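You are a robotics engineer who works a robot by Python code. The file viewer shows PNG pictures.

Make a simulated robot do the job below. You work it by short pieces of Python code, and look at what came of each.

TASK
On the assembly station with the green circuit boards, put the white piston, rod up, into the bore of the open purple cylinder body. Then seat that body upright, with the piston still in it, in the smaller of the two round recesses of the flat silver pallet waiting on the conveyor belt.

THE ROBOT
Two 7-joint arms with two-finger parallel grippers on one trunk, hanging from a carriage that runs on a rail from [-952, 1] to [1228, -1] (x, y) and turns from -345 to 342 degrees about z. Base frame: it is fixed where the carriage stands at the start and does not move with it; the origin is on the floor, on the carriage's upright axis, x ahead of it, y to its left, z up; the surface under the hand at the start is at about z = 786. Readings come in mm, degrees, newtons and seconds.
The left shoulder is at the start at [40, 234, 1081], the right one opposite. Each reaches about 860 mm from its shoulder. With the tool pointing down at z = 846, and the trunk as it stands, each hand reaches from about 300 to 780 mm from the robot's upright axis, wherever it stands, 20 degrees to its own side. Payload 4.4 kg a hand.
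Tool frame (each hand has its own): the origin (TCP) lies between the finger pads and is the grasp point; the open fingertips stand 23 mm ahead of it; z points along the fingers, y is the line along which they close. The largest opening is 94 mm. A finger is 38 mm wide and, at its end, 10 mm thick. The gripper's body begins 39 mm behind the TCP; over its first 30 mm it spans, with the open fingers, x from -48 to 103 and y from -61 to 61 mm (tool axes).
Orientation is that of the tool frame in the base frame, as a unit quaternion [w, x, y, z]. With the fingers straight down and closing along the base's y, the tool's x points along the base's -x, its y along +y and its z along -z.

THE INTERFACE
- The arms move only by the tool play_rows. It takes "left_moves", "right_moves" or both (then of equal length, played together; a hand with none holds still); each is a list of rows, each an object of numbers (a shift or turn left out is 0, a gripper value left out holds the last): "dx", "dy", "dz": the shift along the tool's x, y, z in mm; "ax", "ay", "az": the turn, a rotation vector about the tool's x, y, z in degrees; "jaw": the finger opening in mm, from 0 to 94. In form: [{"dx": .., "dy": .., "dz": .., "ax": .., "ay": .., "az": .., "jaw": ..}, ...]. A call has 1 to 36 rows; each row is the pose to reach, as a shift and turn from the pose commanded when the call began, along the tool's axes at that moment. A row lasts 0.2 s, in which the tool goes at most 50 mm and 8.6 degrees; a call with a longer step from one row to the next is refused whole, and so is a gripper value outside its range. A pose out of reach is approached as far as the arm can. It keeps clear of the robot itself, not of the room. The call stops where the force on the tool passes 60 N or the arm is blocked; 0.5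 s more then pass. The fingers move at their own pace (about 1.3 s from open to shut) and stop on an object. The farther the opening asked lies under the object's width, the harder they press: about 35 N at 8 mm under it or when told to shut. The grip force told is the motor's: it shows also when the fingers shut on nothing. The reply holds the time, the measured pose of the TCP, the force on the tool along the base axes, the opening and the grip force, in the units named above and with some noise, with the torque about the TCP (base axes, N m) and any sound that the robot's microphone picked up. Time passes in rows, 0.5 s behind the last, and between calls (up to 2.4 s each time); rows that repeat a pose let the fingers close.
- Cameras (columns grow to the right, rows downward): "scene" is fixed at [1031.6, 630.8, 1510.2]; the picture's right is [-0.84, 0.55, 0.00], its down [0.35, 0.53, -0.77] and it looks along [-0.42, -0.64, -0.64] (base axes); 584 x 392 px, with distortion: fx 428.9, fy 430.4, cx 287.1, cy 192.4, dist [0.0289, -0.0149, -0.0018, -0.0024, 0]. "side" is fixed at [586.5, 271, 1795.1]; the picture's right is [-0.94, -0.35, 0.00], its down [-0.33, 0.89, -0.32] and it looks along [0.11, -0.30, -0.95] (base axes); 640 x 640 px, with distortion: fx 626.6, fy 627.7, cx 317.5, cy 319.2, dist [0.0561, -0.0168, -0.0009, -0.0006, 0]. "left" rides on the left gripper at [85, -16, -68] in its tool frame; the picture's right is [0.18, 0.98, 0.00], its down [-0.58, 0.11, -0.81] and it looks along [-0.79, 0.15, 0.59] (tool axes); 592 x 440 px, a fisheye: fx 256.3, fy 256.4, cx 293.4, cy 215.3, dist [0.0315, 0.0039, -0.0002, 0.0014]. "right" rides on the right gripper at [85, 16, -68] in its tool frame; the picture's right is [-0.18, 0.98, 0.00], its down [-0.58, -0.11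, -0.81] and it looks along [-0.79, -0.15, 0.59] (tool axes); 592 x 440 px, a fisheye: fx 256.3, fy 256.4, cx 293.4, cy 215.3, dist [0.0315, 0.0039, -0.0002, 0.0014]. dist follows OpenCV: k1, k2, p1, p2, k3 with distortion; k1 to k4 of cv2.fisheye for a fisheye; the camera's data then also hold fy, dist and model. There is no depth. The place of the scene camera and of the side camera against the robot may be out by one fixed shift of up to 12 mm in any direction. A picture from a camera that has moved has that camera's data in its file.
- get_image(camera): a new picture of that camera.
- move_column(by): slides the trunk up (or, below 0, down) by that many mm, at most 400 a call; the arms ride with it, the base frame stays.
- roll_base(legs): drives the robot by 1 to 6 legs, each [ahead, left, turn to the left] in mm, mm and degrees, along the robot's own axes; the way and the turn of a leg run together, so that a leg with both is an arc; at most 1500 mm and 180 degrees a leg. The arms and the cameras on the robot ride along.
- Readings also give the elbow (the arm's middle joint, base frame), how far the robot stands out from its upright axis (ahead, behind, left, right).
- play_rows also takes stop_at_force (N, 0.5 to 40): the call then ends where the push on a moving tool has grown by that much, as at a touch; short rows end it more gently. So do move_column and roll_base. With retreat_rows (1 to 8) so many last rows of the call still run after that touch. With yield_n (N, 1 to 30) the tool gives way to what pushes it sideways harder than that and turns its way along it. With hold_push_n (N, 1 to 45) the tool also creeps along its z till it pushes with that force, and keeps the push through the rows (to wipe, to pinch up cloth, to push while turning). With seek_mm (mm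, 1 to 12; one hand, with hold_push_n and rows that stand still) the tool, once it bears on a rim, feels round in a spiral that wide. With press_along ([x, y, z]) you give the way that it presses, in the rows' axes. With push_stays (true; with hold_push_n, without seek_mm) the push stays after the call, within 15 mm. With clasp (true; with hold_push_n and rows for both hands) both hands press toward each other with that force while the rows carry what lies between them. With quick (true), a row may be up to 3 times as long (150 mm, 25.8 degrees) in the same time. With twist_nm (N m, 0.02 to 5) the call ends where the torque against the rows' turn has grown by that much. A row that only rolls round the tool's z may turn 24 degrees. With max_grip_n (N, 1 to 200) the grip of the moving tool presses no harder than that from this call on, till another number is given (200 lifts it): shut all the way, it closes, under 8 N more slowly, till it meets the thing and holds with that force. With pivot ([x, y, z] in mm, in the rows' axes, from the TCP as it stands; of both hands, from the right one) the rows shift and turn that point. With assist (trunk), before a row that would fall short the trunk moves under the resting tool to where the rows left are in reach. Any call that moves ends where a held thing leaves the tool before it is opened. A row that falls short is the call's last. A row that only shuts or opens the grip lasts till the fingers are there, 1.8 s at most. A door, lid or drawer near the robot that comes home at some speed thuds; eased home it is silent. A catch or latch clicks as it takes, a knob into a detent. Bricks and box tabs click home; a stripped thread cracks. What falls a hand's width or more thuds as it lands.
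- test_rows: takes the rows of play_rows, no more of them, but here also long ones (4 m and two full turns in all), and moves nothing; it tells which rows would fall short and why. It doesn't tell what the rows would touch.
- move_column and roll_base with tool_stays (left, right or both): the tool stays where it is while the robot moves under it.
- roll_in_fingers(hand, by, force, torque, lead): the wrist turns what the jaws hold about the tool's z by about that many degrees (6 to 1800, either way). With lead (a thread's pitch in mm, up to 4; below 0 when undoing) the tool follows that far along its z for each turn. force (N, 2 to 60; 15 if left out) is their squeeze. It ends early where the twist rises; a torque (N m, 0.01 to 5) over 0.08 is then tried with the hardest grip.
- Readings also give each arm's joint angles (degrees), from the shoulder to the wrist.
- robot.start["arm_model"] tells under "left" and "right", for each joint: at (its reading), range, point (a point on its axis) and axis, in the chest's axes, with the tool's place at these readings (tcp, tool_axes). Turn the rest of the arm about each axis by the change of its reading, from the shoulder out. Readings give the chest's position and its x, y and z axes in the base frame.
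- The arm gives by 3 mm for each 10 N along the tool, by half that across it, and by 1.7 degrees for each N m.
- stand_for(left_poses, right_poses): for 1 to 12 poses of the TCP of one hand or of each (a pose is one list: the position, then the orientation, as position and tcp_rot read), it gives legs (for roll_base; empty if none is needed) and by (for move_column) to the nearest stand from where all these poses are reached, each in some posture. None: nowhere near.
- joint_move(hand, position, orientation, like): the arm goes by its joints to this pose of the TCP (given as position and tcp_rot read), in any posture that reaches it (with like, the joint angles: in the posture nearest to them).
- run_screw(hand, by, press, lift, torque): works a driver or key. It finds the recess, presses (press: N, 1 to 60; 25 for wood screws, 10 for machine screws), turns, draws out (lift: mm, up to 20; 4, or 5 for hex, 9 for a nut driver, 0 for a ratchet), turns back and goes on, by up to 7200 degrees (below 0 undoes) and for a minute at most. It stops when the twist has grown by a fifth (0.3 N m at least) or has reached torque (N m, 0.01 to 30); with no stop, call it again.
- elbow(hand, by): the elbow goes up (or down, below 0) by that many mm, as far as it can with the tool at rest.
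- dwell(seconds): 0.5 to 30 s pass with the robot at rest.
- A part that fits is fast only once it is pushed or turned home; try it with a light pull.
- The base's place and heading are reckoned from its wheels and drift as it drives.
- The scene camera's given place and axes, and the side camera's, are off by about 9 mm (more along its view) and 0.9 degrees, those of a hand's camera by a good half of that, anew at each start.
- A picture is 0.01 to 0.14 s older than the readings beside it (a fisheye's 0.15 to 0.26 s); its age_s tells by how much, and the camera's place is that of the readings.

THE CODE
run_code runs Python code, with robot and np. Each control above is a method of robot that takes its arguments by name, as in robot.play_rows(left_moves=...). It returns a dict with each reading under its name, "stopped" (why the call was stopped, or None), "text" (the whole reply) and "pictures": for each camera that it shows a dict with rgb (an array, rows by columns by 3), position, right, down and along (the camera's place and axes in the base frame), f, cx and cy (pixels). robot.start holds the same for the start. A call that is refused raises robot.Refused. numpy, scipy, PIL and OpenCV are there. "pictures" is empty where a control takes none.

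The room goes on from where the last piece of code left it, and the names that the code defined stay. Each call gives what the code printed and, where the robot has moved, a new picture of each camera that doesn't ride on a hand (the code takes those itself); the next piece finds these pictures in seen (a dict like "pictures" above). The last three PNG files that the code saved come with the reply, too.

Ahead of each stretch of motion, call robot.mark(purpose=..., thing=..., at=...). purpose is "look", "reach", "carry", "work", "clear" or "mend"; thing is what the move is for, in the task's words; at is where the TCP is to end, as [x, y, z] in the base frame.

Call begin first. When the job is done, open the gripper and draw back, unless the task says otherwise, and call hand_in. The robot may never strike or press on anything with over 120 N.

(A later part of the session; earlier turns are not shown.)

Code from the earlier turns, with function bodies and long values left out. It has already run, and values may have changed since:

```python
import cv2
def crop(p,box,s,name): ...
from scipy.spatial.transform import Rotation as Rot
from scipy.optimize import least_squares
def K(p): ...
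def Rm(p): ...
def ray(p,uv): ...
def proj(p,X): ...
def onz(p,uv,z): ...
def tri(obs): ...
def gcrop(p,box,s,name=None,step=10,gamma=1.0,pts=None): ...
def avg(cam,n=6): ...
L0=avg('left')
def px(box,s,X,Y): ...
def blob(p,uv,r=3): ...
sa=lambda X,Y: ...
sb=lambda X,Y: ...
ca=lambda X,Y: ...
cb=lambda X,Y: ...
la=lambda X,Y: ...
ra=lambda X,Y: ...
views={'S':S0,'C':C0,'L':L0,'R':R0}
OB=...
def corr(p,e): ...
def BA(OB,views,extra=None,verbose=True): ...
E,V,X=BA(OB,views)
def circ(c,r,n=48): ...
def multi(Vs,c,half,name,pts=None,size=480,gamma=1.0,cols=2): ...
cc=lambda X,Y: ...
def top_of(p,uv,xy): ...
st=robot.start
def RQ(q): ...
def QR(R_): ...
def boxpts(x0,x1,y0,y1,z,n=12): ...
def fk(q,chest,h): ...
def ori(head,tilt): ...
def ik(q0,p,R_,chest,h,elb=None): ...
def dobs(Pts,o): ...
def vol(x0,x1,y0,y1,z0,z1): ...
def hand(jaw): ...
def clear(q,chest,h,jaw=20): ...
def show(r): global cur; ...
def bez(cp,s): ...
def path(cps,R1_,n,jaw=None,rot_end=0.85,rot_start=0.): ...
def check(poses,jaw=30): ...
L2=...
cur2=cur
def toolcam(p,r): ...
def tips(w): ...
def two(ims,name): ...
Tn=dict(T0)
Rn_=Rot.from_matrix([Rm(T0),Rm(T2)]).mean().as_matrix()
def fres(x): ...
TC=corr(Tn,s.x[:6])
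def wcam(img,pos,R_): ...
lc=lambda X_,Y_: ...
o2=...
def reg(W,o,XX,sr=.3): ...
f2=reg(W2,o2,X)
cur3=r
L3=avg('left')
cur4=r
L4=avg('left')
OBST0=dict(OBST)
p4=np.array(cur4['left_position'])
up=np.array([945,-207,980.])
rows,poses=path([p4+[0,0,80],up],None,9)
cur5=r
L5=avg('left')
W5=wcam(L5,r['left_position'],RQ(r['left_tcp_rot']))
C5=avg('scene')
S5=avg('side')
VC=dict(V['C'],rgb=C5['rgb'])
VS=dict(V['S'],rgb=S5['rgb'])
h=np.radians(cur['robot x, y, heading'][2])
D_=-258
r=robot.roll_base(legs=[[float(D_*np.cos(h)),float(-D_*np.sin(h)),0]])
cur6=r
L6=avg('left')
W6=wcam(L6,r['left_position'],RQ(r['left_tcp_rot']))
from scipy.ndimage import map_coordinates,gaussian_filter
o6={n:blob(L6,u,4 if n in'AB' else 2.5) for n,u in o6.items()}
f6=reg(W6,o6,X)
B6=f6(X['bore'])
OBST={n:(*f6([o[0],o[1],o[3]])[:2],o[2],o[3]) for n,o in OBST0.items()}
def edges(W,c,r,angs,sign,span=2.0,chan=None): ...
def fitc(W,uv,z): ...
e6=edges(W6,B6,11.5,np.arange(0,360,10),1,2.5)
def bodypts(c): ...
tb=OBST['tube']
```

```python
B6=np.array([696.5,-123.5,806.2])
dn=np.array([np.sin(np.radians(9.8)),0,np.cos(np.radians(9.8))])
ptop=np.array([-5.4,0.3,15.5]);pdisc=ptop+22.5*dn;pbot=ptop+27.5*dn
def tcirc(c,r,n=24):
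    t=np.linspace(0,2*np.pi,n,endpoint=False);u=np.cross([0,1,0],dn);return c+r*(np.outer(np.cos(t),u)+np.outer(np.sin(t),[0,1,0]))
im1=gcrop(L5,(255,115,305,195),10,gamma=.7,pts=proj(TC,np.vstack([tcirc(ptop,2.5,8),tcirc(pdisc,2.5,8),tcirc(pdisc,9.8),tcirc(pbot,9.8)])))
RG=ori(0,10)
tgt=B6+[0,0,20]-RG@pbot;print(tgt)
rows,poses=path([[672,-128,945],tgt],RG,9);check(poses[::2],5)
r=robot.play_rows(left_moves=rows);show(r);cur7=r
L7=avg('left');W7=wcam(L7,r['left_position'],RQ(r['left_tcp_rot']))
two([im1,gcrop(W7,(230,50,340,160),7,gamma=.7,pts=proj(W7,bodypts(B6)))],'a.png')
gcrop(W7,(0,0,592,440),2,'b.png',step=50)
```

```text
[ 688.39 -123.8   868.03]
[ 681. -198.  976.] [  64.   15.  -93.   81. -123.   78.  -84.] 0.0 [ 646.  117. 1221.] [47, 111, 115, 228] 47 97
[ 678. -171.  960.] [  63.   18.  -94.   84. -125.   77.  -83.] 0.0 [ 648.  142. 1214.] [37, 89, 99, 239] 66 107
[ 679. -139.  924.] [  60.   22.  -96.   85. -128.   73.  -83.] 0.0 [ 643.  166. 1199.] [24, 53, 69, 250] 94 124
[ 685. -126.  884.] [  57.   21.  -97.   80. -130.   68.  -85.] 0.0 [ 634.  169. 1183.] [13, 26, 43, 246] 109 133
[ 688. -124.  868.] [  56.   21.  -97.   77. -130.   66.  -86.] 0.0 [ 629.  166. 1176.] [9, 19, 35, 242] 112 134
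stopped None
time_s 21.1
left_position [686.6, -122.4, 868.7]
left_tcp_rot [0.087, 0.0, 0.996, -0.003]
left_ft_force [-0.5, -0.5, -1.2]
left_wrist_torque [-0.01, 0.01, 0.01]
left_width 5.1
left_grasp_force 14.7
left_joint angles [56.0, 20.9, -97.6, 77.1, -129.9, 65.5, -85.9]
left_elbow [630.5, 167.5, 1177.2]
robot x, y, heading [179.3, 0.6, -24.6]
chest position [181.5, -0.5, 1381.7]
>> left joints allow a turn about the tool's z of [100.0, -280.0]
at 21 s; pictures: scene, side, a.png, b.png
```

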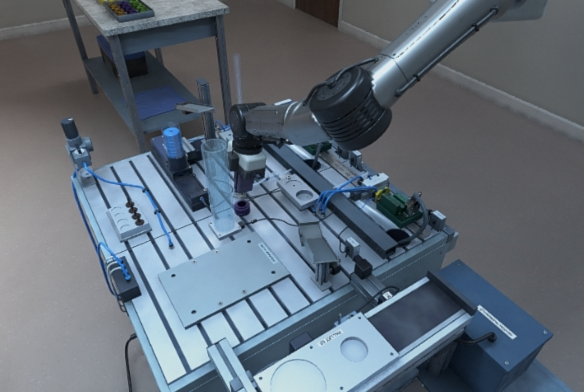

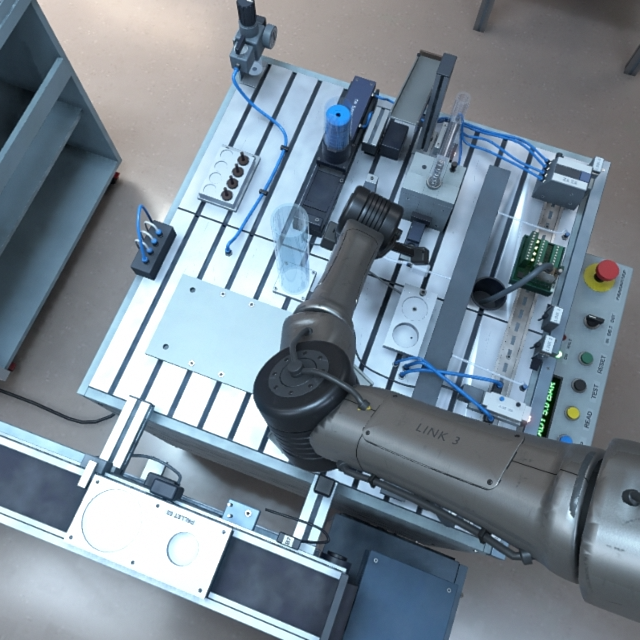

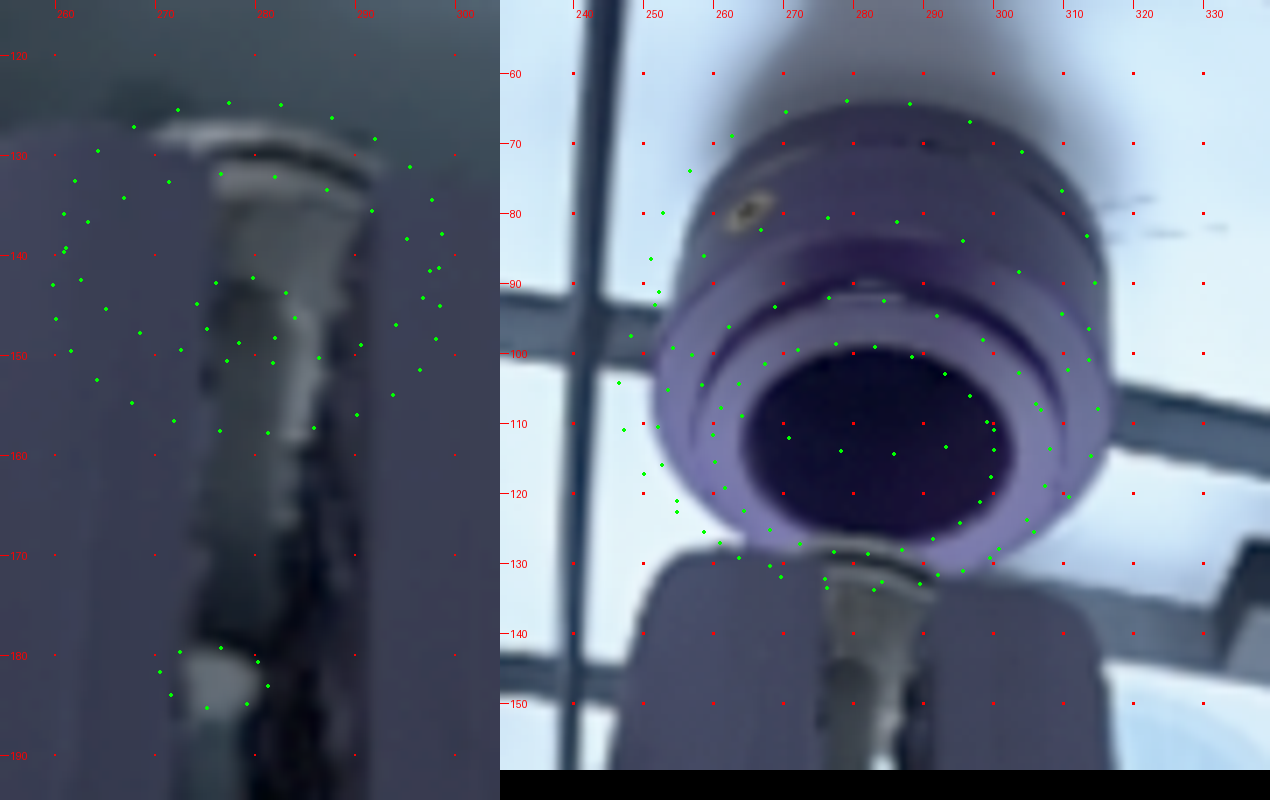

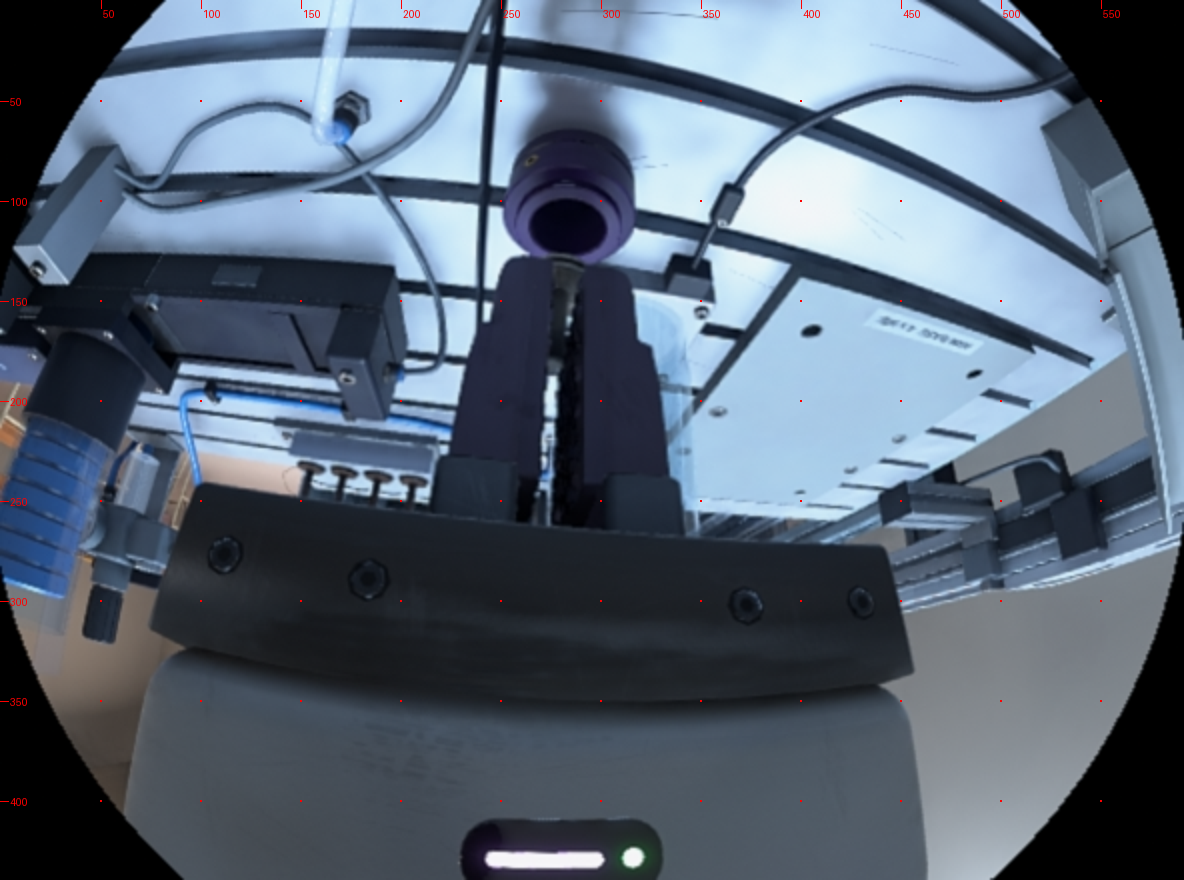

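```python
for Lk,ck in((L0,st),(L2,cur2),(L3,cur3),(L4,cur4),(L5,cur5),(L6,cur6),(L7,cur7)):
    T=toolcam(Lk,ck);print(T['position'],np.degrees(Rot.from_matrix(Rm(T)@Rn_.T).as_rotvec()))
print([robot.get_image(camera='left')['pictures']['left']['position'] for i in range(3)])
c7=onz(W7,(283.5,113.5),806.2)
e7=edges(W7,c7,11.3,np.arange(40,321,8),1,2.);x7,sd=fitc(W7,e7,806.2);print(x7,sd)
o7={'A':(406,165.5),'B':(487.5,187),'t2':(351,156),'e':(359,205.5),'g':(449.5,219),'h':(425.5,235),'Cc':(400,246)}
o7={n:blob(L7,u,6 if n in'AB' else 3) for n,u in o7.items()};print(o7)
gcrop(L7,(320,130,520,260),6,'a.png',pts=np.array(list(o7.values())))
two([gcrop(L7,(0,110,230,230),4),gcrop(L6,(150,30,300,150),4)],'b.png')
gcrop(W7,(250,80,320,140),12,'c.png',gamma=.6,pts=e7)
```

```text
[ 85.   -14.47 -65.13] [0.01 0.06 0.17]
[ 85.72 -15.93 -65.54] [-0.01 -0.06 -0.17]
[ 86.21 -15.03 -65.3 ] [-0.03  0.11  0.01]
[ 86.12 -14.9  -65.28] [ 0.1   0.15 -0.02]
[ 85.58 -15.5  -66.1 ] [ 0.13  0.1  -0.05]
[ 85.4  -13.97 -64.86] [0.03 0.07 0.1 ]
[ 85.49 -16.04 -64.  ] [ 0.07 -0.08 -0.01]
[array([ 591.3, -138.1,  917. ]), array([ 591.3, -138.1,  917. ]), array([ 591.3, -138.1,  917. ])]
[ 695.87 -121.56   11.16] 0.09267160098958528
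{'A': array([405.41, 165.05]), 'B': array([486.77, 186.49]), 't2': array([350.38, 154.21]), 'e': array([358.2 , 206.35]), 'g': array([449.53, 219.47]), 'h': array([424.8 , 235.03]), 'Cc': array([399.68, 245.63])}
at 21 s; pictures: a.png, b.png, c.png
```

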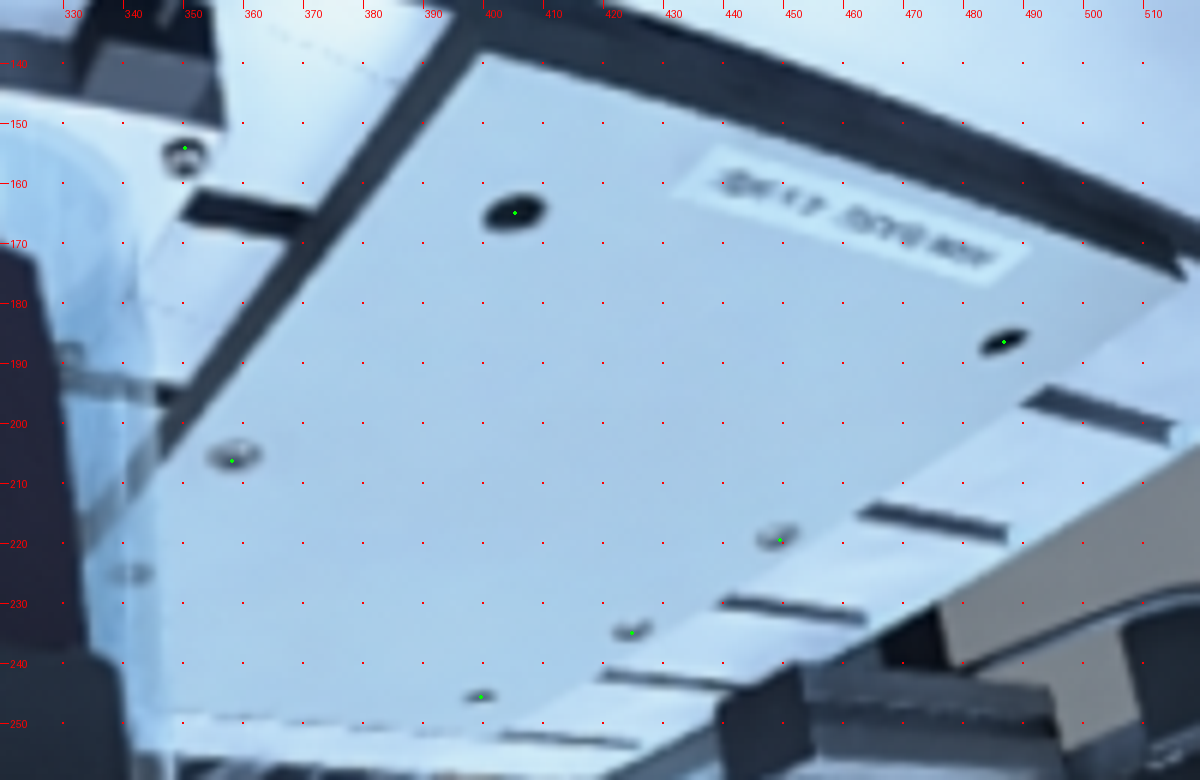

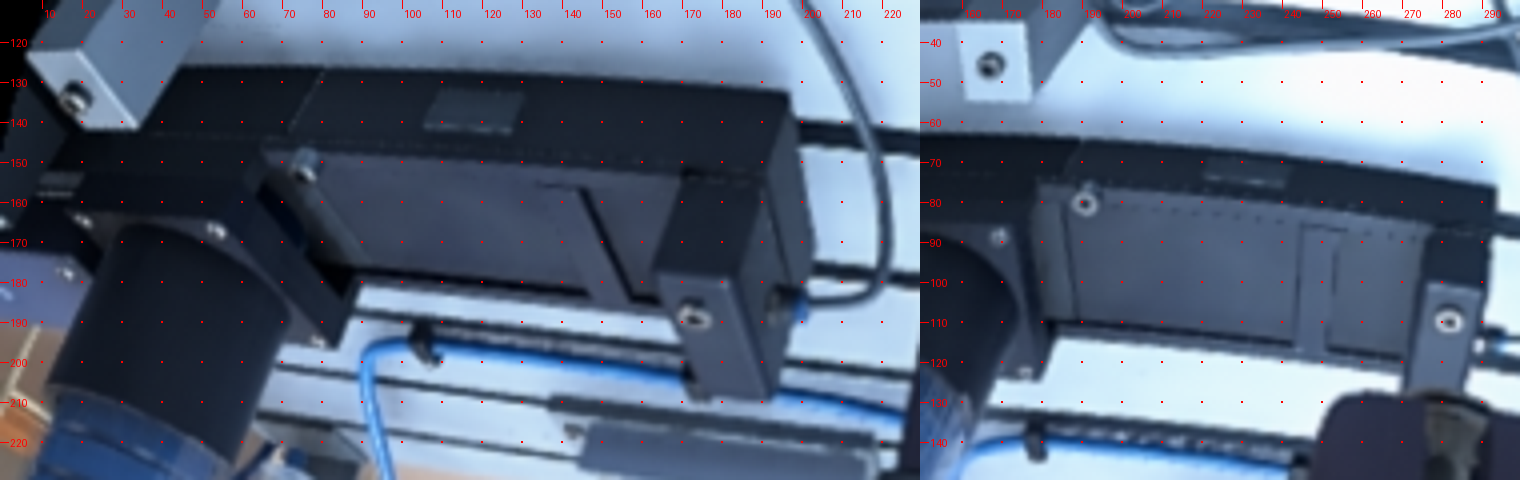

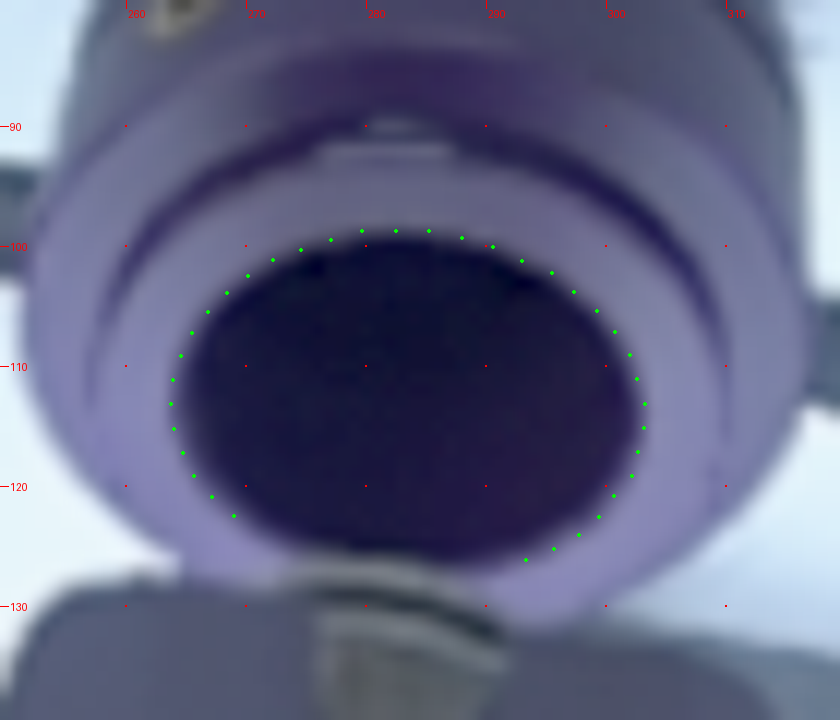

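```python
Ts=[toolcam(Lk,ck) for Lk,ck in((L0,st),(L2,cur2),(L3,cur3),(L4,cur4),(L5,cur5),(L6,cur6),(L7,cur7))]
Tp=np.mean([T['position'] for T in Ts],0);TR=Rot.from_matrix([Rm(T) for T in Ts]).mean().as_matrix()
def pose(Lk,ck):
    Ra=RQ(ck['left_tcp_rot']);Rb=Rot.from_matrix(Rm(Lk).T@TR).as_matrix();R_=Rot.from_matrix([Ra,Rb]).mean(weights=[1,2]).as_matrix()
    return (np.array(ck['left_position'])+2*(Lk['position']-Rb@Tp))/3,R_
o7['t2']=np.array([350.3,156.6]);o7['e']=np.array([358.6,205.5]);o7['g']=np.array([449.2,219]);o7['f']=np.array([341.3,225.2])
o7['bore']=proj(W7,[x7[0],x7[1],806.2]);o6['bore']=proj(W6,[696.52,-123.46,806.18])
o7.update(s1=np.array([18,135.3]),s2=np.array([76,152.3]),s3=np.array([173.2,189.0]));o6.update(s1=np.array([167.2,46]),s2=np.array([190.8,80.3]),s3=np.array([282,110]))
o3={'rodtop':np.array([273.1,179.2]),'d1top':np.array([284.3,129])}
HV={'L':(L0,st,0,{n:OB[n]['L'] for n in OB if 'L' in OB[n]}),'2':(L2,cur2,1,o2),'3':(L3,cur3,1,o3),'6':(L6,cur6,2,o6),'7':(L7,cur7,2,o7)}
FV={v:{n:OB[n][v] for n in OB if v in OB[n]} for v in 'SCR'}
FV['S'].update(s1=sa(1044,216),s2=sa(906,227),s3=sa(796,403),bore=np.array([336.2,273.2]));FV['C'].update(s3=ca(575,398),bore=np.array([241.4,203.2]));FV['R'].update(s3=ra(344,355),bore=np.array([404.9,81.0]))
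def GBA(HV):
    names=sorted({n for v in FV for n in FV[v]});X0=[X[n] if n in X else tri([(W6,o6[n]),(W7,o7[n])])[0]-[4.4,-2,0] for n in names]
    hv=list(HV);PS={v:pose(HV[v][0],HV[v][1]) for v in hv};nh=len(hv)
    def un(x):
        T=corr(Tn,x[:6]);Vv={v:corr(views[v],x[13+6*i:19+6*i]) for i,v in enumerate('SCR')};od=np.vstack([np.zeros(3),x[31:37].reshape(2,3)]);PP={}
        for i,v in enumerate(hv):
            e=x[37+6*i:43+6*i];p,R_=PS[v];o=od[HV[v][2]];Ro=Rot.from_euler('z',o[2],degrees=True).as_matrix();c=np.array([750,-120,0])
            p=Ro@(p+e[:3]-c)+c+[o[0],o[1],0];R_=Ro@Rot.from_rotvec(np.radians(e[3:])).as_matrix()@R_;PP[v]=(p,R_)
            q=dict(T);q['position']=R_@T['position']+p
            for k in('right','down','along'):q[k]=R_@T[k]
            q['rgb']=HV[v][0]['rgb'];Vv[v]=q
        return T,Vv,PP,dict(zip(names,x[37+6*nh:].reshape(-1,3)))
    def res(x):
        T,Vv,PP,XX=un(x);r=[fres(x[:13])]
        for v in Vv:
            o=FV[v] if v in FV else HV[v][3];r.append(((np.atleast_2d(proj(Vv[v],[XX[n] for n in o]))-np.array(list(o.values())))/.35).ravel())
        r+=[x[13:31]/np.array([8,8,12,.55,.55,.55]*2+[4,4,5,.35,.35,.35]),x[31:37]/np.array([8,3,.4]*2),x[37:37+6*nh]/np.array([.6,.6,.6,.13,.13,.13]*nh)]
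        return np.concatenate(r)
    x0=np.r_[6.7,3.1,6.5,0,0,0,18.25,23,.7,27,-48.6,38.3,21,np.zeros(24+6*nh),np.ravel(X0)]
    s=least_squares(res,x0,loss='soft_l1',f_scale=2);print('cost',s.cost,'cam',s.x[:9],'odo',s.x[31:37]);print(s.x[37:37+6*nh].reshape(-1,6))
    return un(s.x)
TC2,V2,PP,X2=GBA(HV)
for n in('bore','rodtop','A','p1','p2','p3','p4'):print(n,X2[n])
p,R_=PP['7'];bt=R_.T@(X2['bore']-p);print('bore in tool',bt,'down in tool',R_.T@[0,0,-1.]*100)
p3_,R3_=PP['3'];print('rod top in tool at 3',R3_.T@(X2['rodtop']-p3_),R3_.T@[0,0,-1.]*100, 'shift 3->4',pose(L4,cur4)[0]-pose(L3,cur3)[0])
print('offset world',R_@(bt-(ptop+25*dn)))
```

```text
cost 30.672508714322536 cam [ 6.82  2.23  6.16  0.52 -0.03  0.22 18.38 23.02  0.73] odo [ 0.7  -0.79 -0.15  1.48 -0.36 -0.02]
[[-0.11  0.16 -0.13 -0.    0.01  0.  ]
 [-0.11  0.33 -0.21 -0.01 -0.01 -0.01]
 [ 0.11 -0.37 -0.2  -0.    0.02  0.01]
 [ 0.13  0.07 -0.25  0.01  0.   -0.04]
 [-0.13 -0.08  0.9   0.06 -0.07  0.03]]
bore [ 700.31 -122.09  803.53]
rodtop [ 966.37 -193.29  829.2 ]
A [741.84 -12.11 788.17]
p1 [706.59 325.1  876.23]
p2 [706.85 403.18 876.13]
p3 [807.07 324.86 876.75]
p4 [807.1  402.99 876.45]
bore in tool [-0.54  1.44 66.45] down in tool [17.46  0.42 98.46]
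rod top in tool at 3 [-6.21 -1.02 18.19] [17.24  0.28 98.5 ] shift 3->4 [ 0.24 -1.75 -1.26]
offset world [  4.     1.03 -26.02]
at 21 s; pictures: none, as the robot has not moved
```

```python
TC=TC2
ptop=np.array([-6.2,0.2,16.9]);dn=np.array([.173,.003,.985]);pdisc=ptop+22.5*dn;pbot=ptop+26.5*dn
C7=avg('scene',10);VC=dict(V2['C'],rgb=C7['rgb'])
p,R_=PP['7'];w=lambda A:np.array(A)@R_.T+p
pts=np.vstack([w(tcirc(pdisc,10,16)),w(tcirc(pbot,10,16)),circ(X2['bore'],11.5,16),w(tips(5))])
two([gcrop(VC,(226,180,260,220),18,gamma=.6),gcrop(VC,(226,180,260,220),18,gamma=.6,pts=proj(VC,pts))],'a.png')
def bodypts(c): return np.vstack([circ(c,11.5,24),circ(c,16,24),circ(c-np.array([0,0,4]),20,24),circ(c-np.array([0,0,25]),20,24)])
two([gcrop(L7,(240,55,325,195),7,gamma=.6,pts=np.vstack([proj(V2['7'],bodypts(X2['bore'])),proj(TC,np.vstack([tcirc(ptop,2.5,8),tcirc(pdisc,10),tcirc(pbot,10)]))])),gcrop(L6,(340,25,400,85),11,gamma=.7,pts=proj(V2['6'],np.vstack([circ(X2['bore']-[0,0,20],11.5,24),circ(X2['bore']-[0,0,25],20,24)])))],'b.png')
```

```text
at 21 s; pictures: a.png, b.png
```

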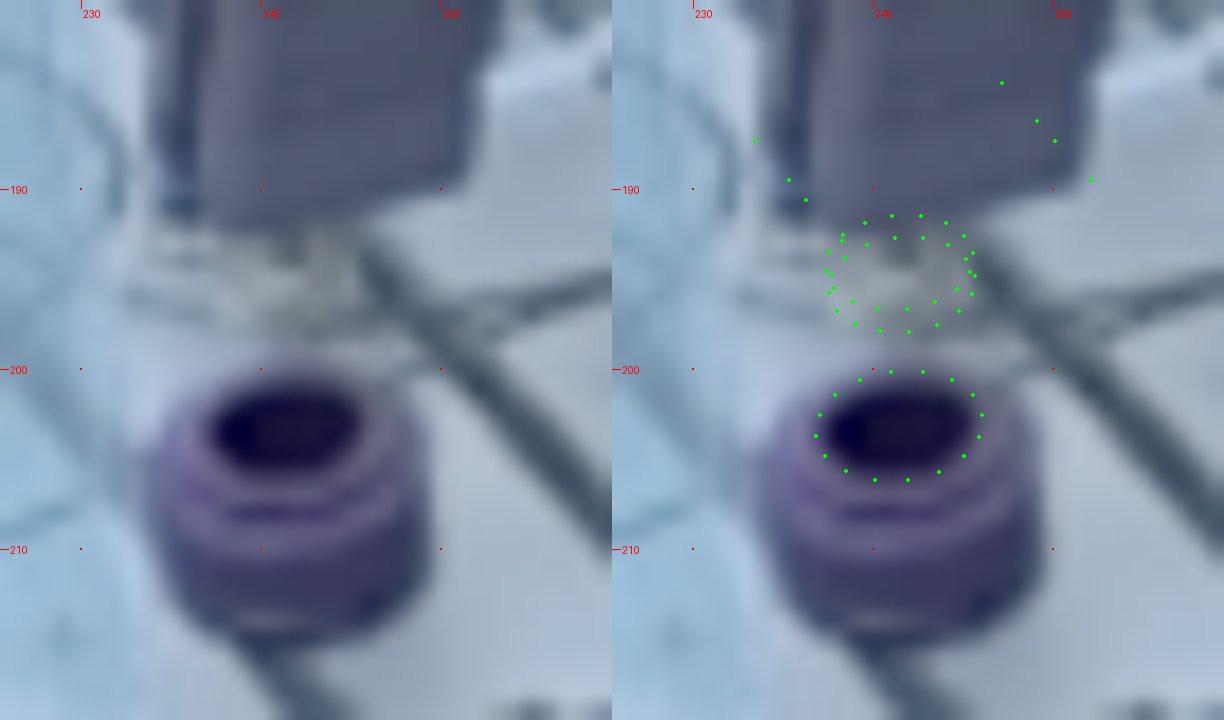

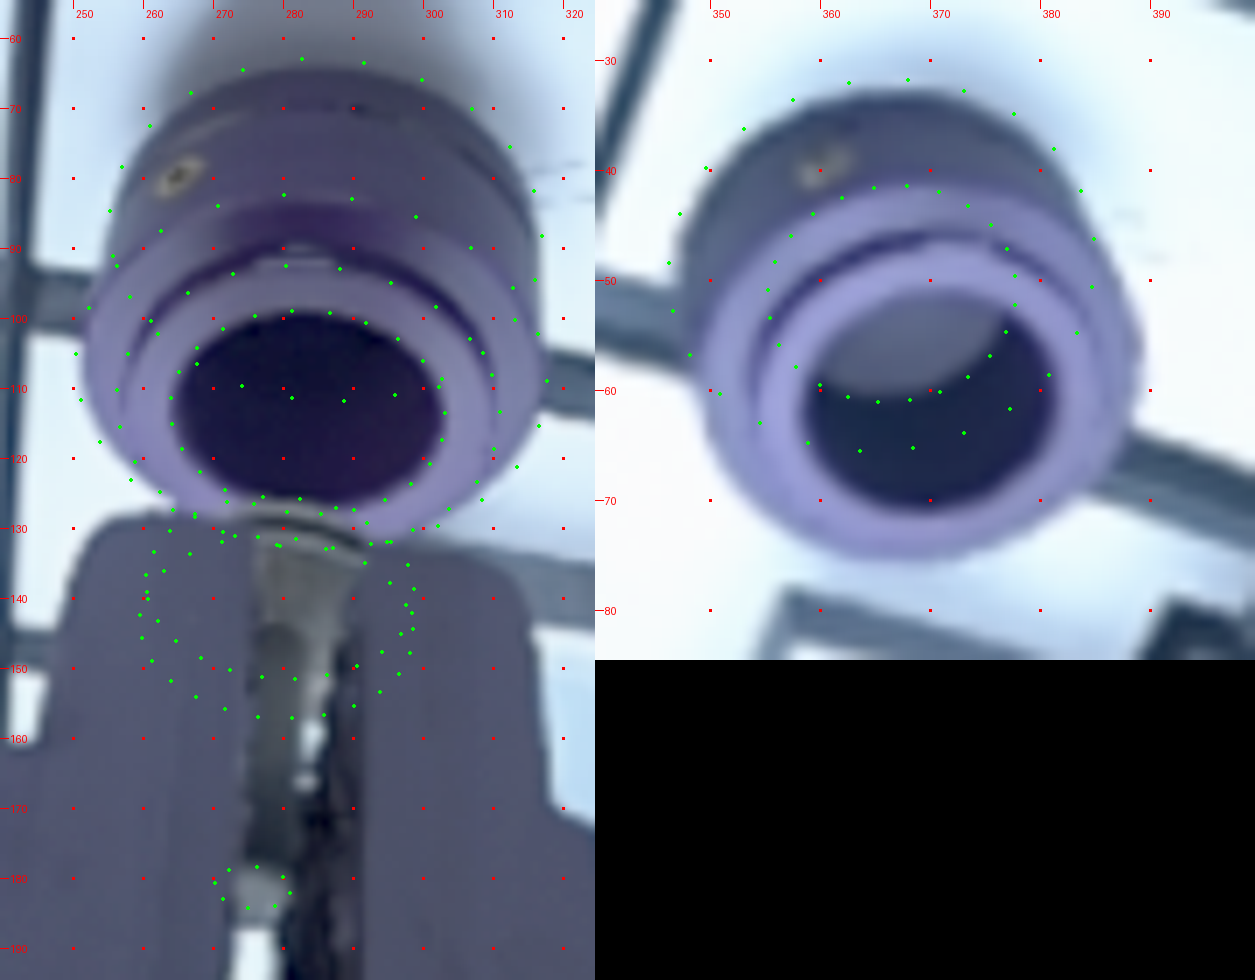

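```python
def rel(dw,n,jaw=None,lat_end=1.0,ease=True,R_=None):
    R_=RQ(cur['left_tcp_rot']) if R_ is None else R_;rows=[]
    for i in range(1,n+1):
        u=i/n;s=0.5-0.5*np.cos(np.pi*u) if ease else u;sl=min(1,s/lat_end)
        d=R_.T@np.array([dw[0]*sl,dw[1]*sl,dw[2]*s]);row=dict(dx=float(d[0]),dy=float(d[1]),dz=float(d[2]))
        if jaw is not None:row['jaw']=jaw
        rows.append(row)
    return rows
ptop=np.array([-6.8,0.3,16.3]);pdisc=ptop+22.5*dn;pbot=ptop+26.8*dn
r=robot.play_rows(left_moves=rel([2.4,1.1,-21.5],5,lat_end=.6,R_=PP['7'][1]));show(r);cur8=r
L8=avg('left');p8,R8=pose(L8,cur8);p7,R7=pose(L7,cur7);print('moved',p8-p7)
W8=wcam(L8,p8,R8);B7=p7+R7@bt;print(B7)
gcrop(L8,(235,80,330,195),9,'a.png',gamma=.55,pts=proj(W8,np.vstack([circ(B7,11.45,36),circ(B7,15.6,36),circ(B7-[0,0,3.5],19.7,36)])))
```

```text
stopped None
time_s 22.4
left_position [689.6, -120.5, 846.0]
left_tcp_rot [0.087, 0.0, 0.996, -0.003]
left_ft_force [0.7, -0.1, -0.3]
left_wrist_torque [0.0, 0.01, 0.02]
left_width 5.1
left_grasp_force 14.6
left_joint angles [54.5, 19.5, -98.1, 72.8, -130.3, 62.8, -87.2]
left_elbow [623.4, 160.3, 1169.8]
robot x, y, heading [179.3, 0.6, -24.6]
chest position [181.4, -0.4, 1381.7]
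>> left joints allow a turn about the tool's z of [100.0, -290.0]
moved [  2.81   1.59 -21.26]
[ 698.88 -121.74  802.62]
at 22 s; pictures: scene, side, a.png
```

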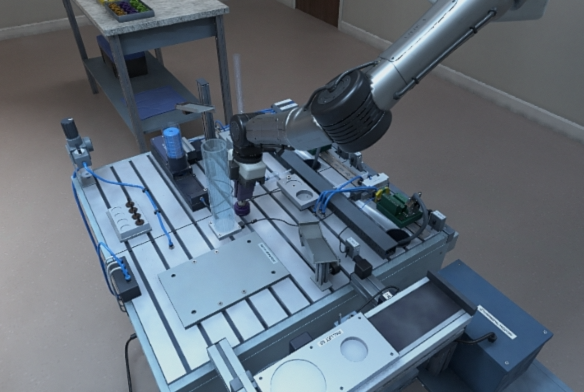

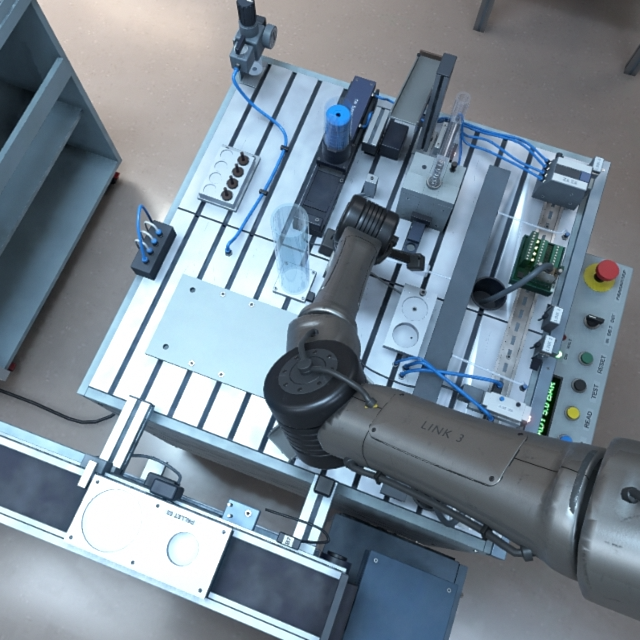

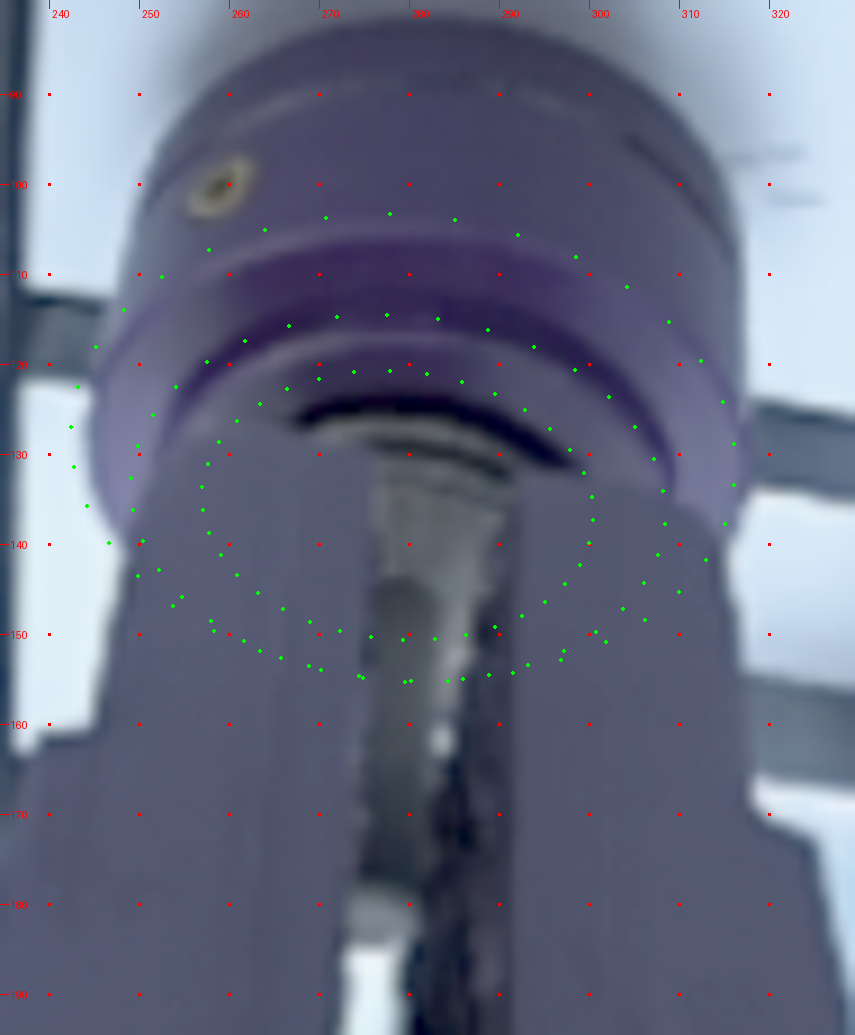

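```python
two([gcrop(Lk,(258,115,300,195),9,gamma=.55) for Lk in(L5,L7,L8)],'a.png')
C8=avg('scene',10)
two([gcrop(C7,(226,180,260,220),18,gamma=.6),gcrop(C8,(226,180,260,220),18,gamma=.6)],'b.png')
o8={}
for n in('A','B','e','g','h','Cc','t2','s1','s2','s3'):
    Xn=p7+R7@(PP['7'][1].T@(X2[n]-PP['7'][0]));pr=proj(W8,Xn);u7=o7[n]
    g7=L7['rgb'].astype(np.float32).mean(2);g8=L8['rgb'].astype(np.float32).mean(2)
    t=cv2.resize(cv2.getRectSubPix(g7,(13,11),tuple(map(float,u7))),None,fx=8,fy=8,interpolation=cv2.INTER_CUBIC)
    a=cv2.resize(cv2.getRectSubPix(g8,(23,21),tuple(map(float,pr))),None,fx=8,fy=8,interpolation=cv2.INTER_CUBIC)
    m=cv2.matchTemplate(a,t,cv2.TM_CCOEFF_NORMED);_,mx,_,lo=cv2.minMaxLoc(m);d=np.array(lo)/8-5;print(n,pr,d,round(mx,2))
    if mx>.75 and abs(d).max()<4.5:o8[n]=pr+d
HV['8']=(L8,cur8,2,o8)
TC3,V3,PP3,X3=GBA(HV)
p,R_=PP3['8'];bt8=R_.T@(X3['bore']-p);print(bt8,R_@(bt8-pbot),p-PP3['7'][0],TC3['position'],TC['position'])
Bx=X3['bore']
gcrop(L8,(235,80,330,195),9,'c.png',gamma=.55,pts=proj(V3['8'],np.vstack([circ(Bx,11.45,36),circ(Bx,15.6,36),circ(Bx-[0,0,3.5],19.7,36)])))
```

```text
A [410.25 184.25] [1.   1.62] 0.99
B [493.65 203.09] [0.88 1.38] 0.99
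e [359.8  222.51] [0.75 1.12] 0.99
g [453.09 233.99] [0.62 0.88] 0.97
h [427.51 248.29] [1.38 0.38] 0.74
Cc [401.18 258.17] [0.12 1.12] 0.89
t2 [351.81 176.5 ] [1.25 2.  ] 0.83
s1 [ -1.76 158.89] [ 4.62 -4.12] 0.55
s2 [ 62.27 171.54] [0.62 1.62] 0.95
s3 [163.05 213.04] [0.88 2.  ] 0.69
cost 32.72497674465244 cam [ 6.8   2.19  6.15  0.55 -0.03  0.21 18.39 23.02  0.73] odo [ 0.89 -0.72 -0.16  1.47 -0.57 -0.03]
[[-0.11  0.17 -0.1  -0.01  0.    0.01]
 [-0.13  0.32 -0.17 -0.01 -0.01 -0.02]
 [ 0.13 -0.35 -0.17 -0.    0.02  0.01]
 [ 0.24  0.29 -0.23  0.02  0.   -0.03]
 [ 0.01  0.2   0.96  0.05 -0.06  0.03]
 [-0.25 -0.55 -0.14  0.02 -0.01 -0.01]]
[-2.04  0.53 44.  ] [ 0.1   0.15 -1.3 ] [  2.55   0.84 -22.37] [ 80.31  -7.76 -64.63] [ 80.28  -7.73 -64.66]
at 22 s; pictures: a.png, b.png, c.png
```

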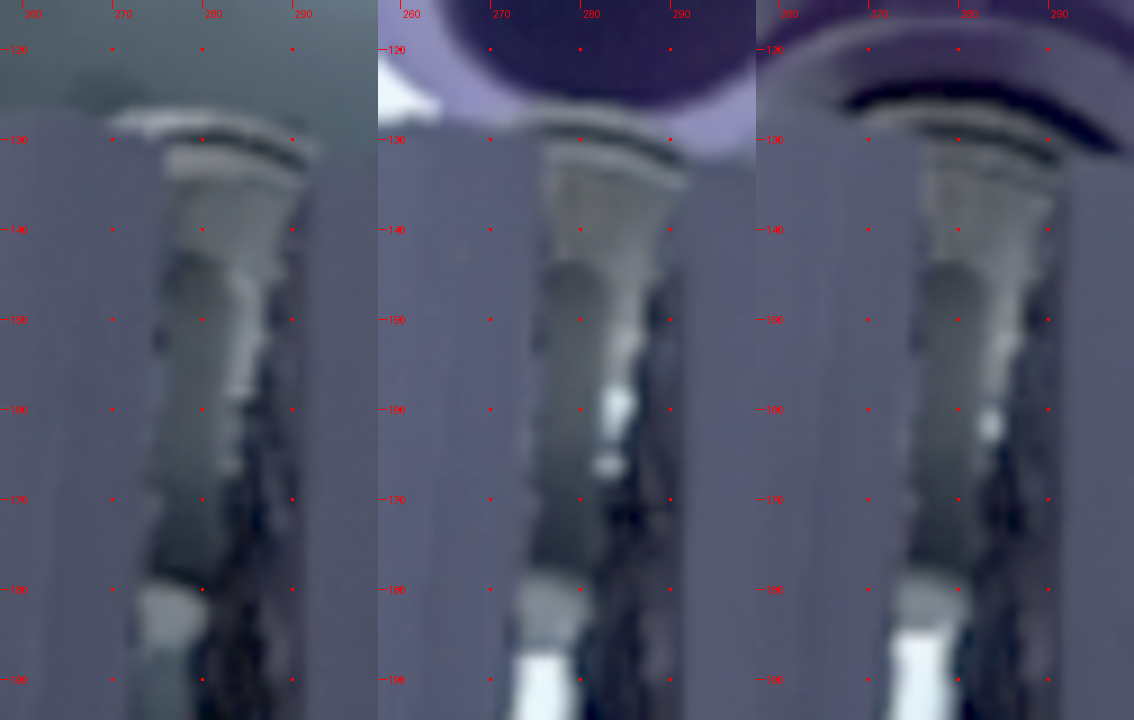

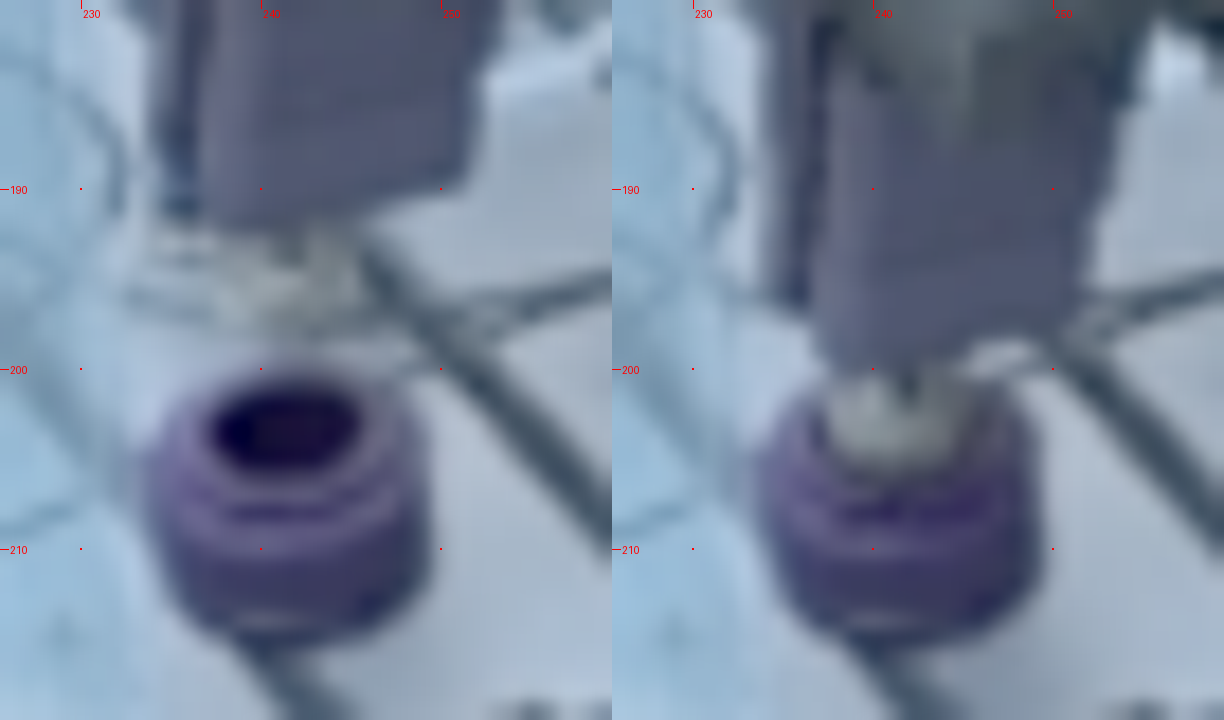

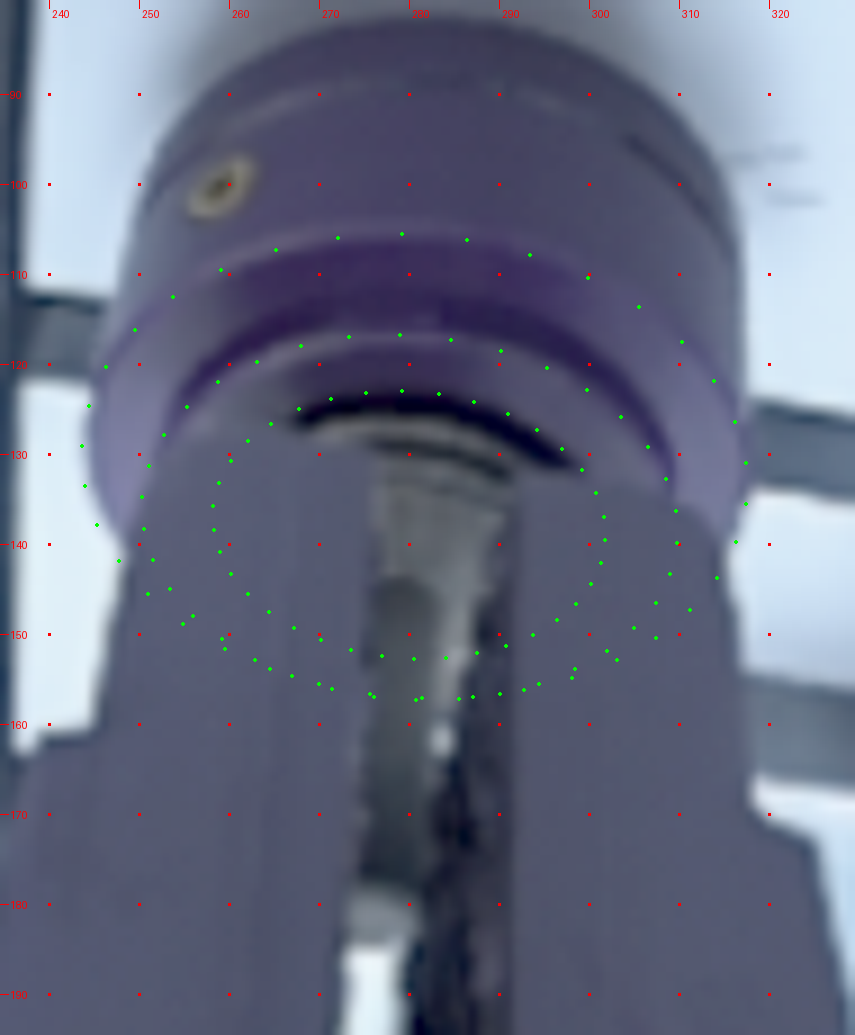

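```python
r=robot.play_rows(left_moves=rel([0.1,0.2,-17],8,ease=False,R_=PP3['8'][1]),stop_at_force=5);show(r);cur9=r
L9=avg('left');p9,R9=pose(L9,cur9);print('moved',p9-p8);C9=avg('scene',10)
two([gcrop(L9,(235,90,330,205),7,gamma=.55),gcrop(C9,(226,180,260,220),18,gamma=.6)],'a.png')
```

```text
stopped None
time_s 24.4
left_position [689.8, -121.6, 829.4]
left_tcp_rot [0.087, 0.0, 0.996, -0.003]
left_ft_force [-0.4, 0.9, 2.1]
left_wrist_torque [0.01, 0.01, -0.03]
left_width 5.1
left_grasp_force 14.9
left_joint angles [53.2, 18.0, -98.4, 69.2, -130.5, 60.7, -88.2]
left_elbow [616.4, 152.0, 1158.8]
robot x, y, heading [179.3, 0.6, -24.6]
chest position [181.5, -0.4, 1381.8]
>> left joints allow a turn about the tool's z of [100.0, -290.0]
moved [ -0.15  -0.75 -16.6 ]
at 24 s; pictures: scene, side, a.png
```

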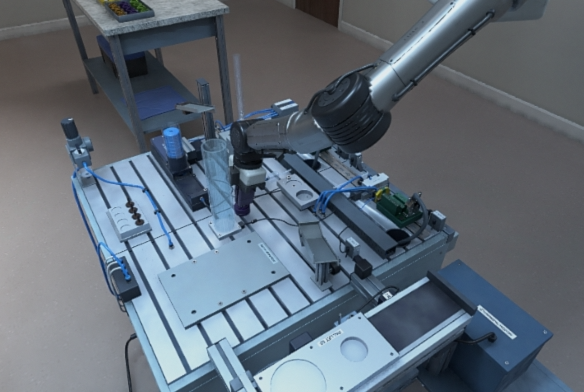

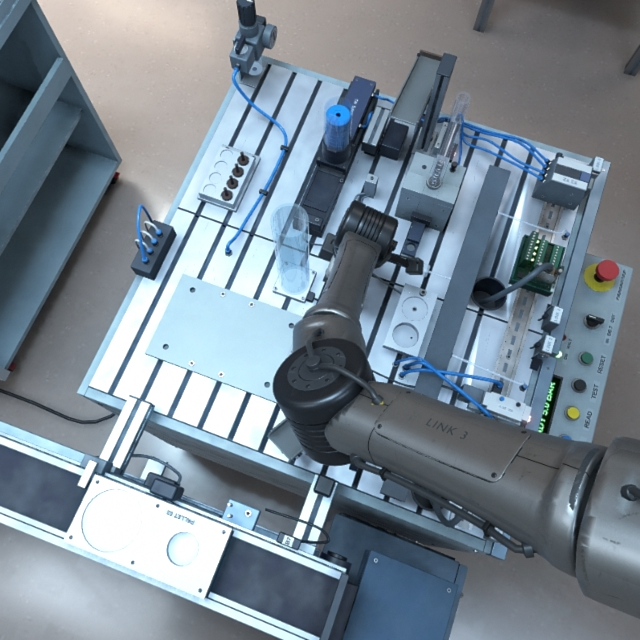

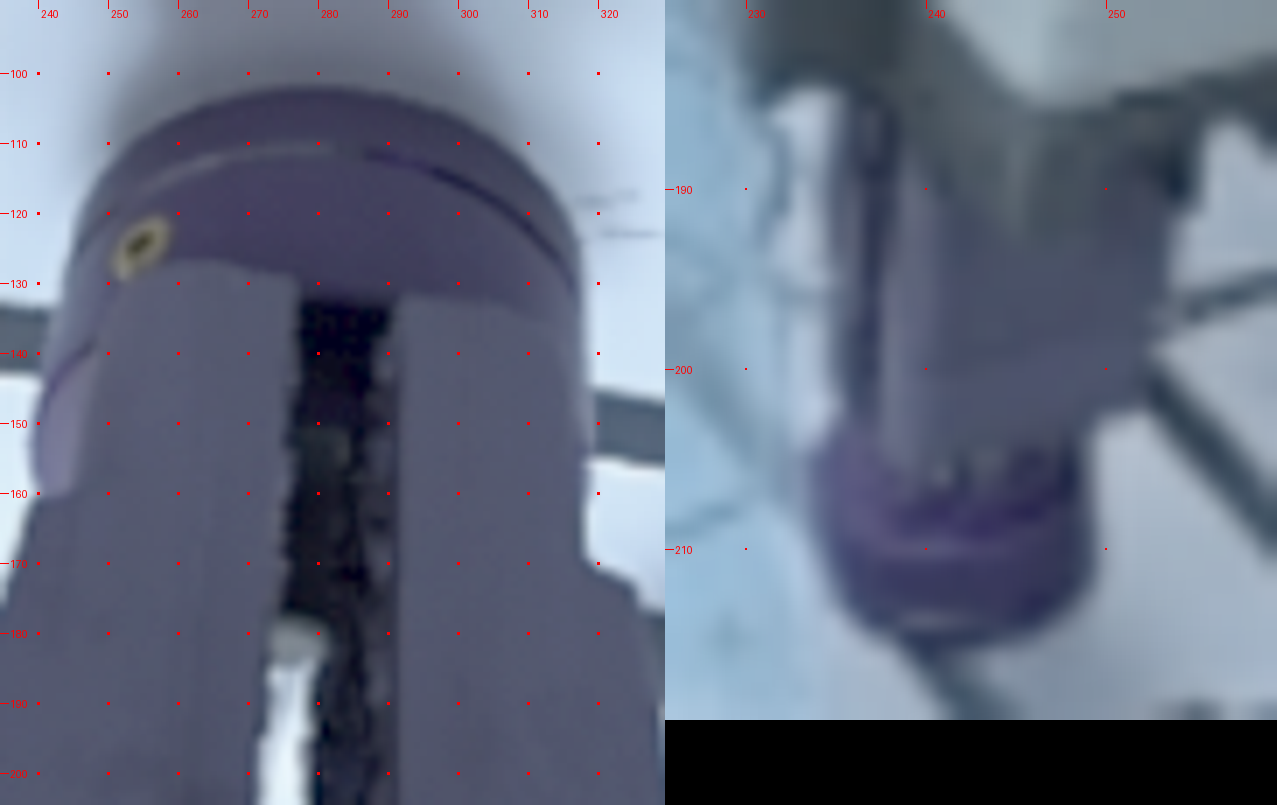

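```python
robot.mark(purpose='clear',thing='white piston',at=p9.round(1).tolist())
r=robot.play_rows(left_moves=[dict(jaw=52)]);show(r);cur10=r
L10=avg('left');p10,R10=pose(L10,cur10);C10=avg('scene',10)
bt10=bt8-PP3['8'][1].T@np.array([0.1,0.2,-17])
pts=np.vstack([tcirc(bt10,11.45),tcirc(bt10+3.5*dn,19.7),tcirc(bt10+24.5*dn,19.7),tcirc(bt10-6*dn,2.5,8)])
two([gcrop(L10,(205,90,360,225),6,gamma=.55,pts=proj(TC,pts)),gcrop(C10,(226,180,260,220),18,gamma=.6)],'a.png')
zp=np.mean([X3[n][2] for n in('p1','p2','p3','p4')])
Rc=onz(V3['S'],sb(614,546),zp)
eC=edges(V3['C'],Rc,22,np.arange(160,300,8),1,2.5);eL=edges(V3['L'],Rc,22,np.arange(-40,100,8),1,2.5);eS=edges(V3['S'],Rc,22,np.arange(-40,100,8),1,2.5)
Pa=np.array([onz(V3['C'],u,zp) for u in eC]+[onz(V3['L'],u,zp) for u in eL]+[onz(V3['S'],u,zp) for u in eS])[:,:2]
s=least_squares(lambda x:np.linalg.norm(Pa-x[:2],axis=1)-x[2],np.r_[Rc[:2],22]);print(Rc,s.x,np.std(s.fun));Rc=np.r_[s.x[:2],zp];rr=s.x[2]
multi([V3['S'],V3['C'],V3['L']],Rc,35,'c.png',gamma=2,pts=np.vstack([circ(Rc,rr,24),circ(Rc-[0,0,10],rr,24)]))
```

```text
stopped None
time_s 25.6
left_position [689.8, -121.5, 829.4]
left_tcp_rot [0.087, 0.0, 0.996, -0.003]
left_ft_force [-0.2, 0.2, -0.1]
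left_wrist_torque [0.0, 0.0, -0.02]
left_width 51.7
left_grasp_force 0.0
left_joint angles [53.2, 18.0, -98.4, 69.2, -130.5, 60.7, -88.3]
left_elbow [616.4, 152.0, 1158.8]
robot x, y, heading [179.3, 0.6, -24.6]
chest position [181.5, -0.4, 1381.7]
>> left_mean force [-0.2, -0.11, 0.2]
>> right_mean force [-0.05, 0.02, 0.14]
>> left joints allow a turn about the tool's z of [100.0, -290.0]
[750.69 364.33 876.49] [750.94 364.04  21.49] 0.49081471760436235
at 26 s; pictures: scene, side, a.png, c.png
```

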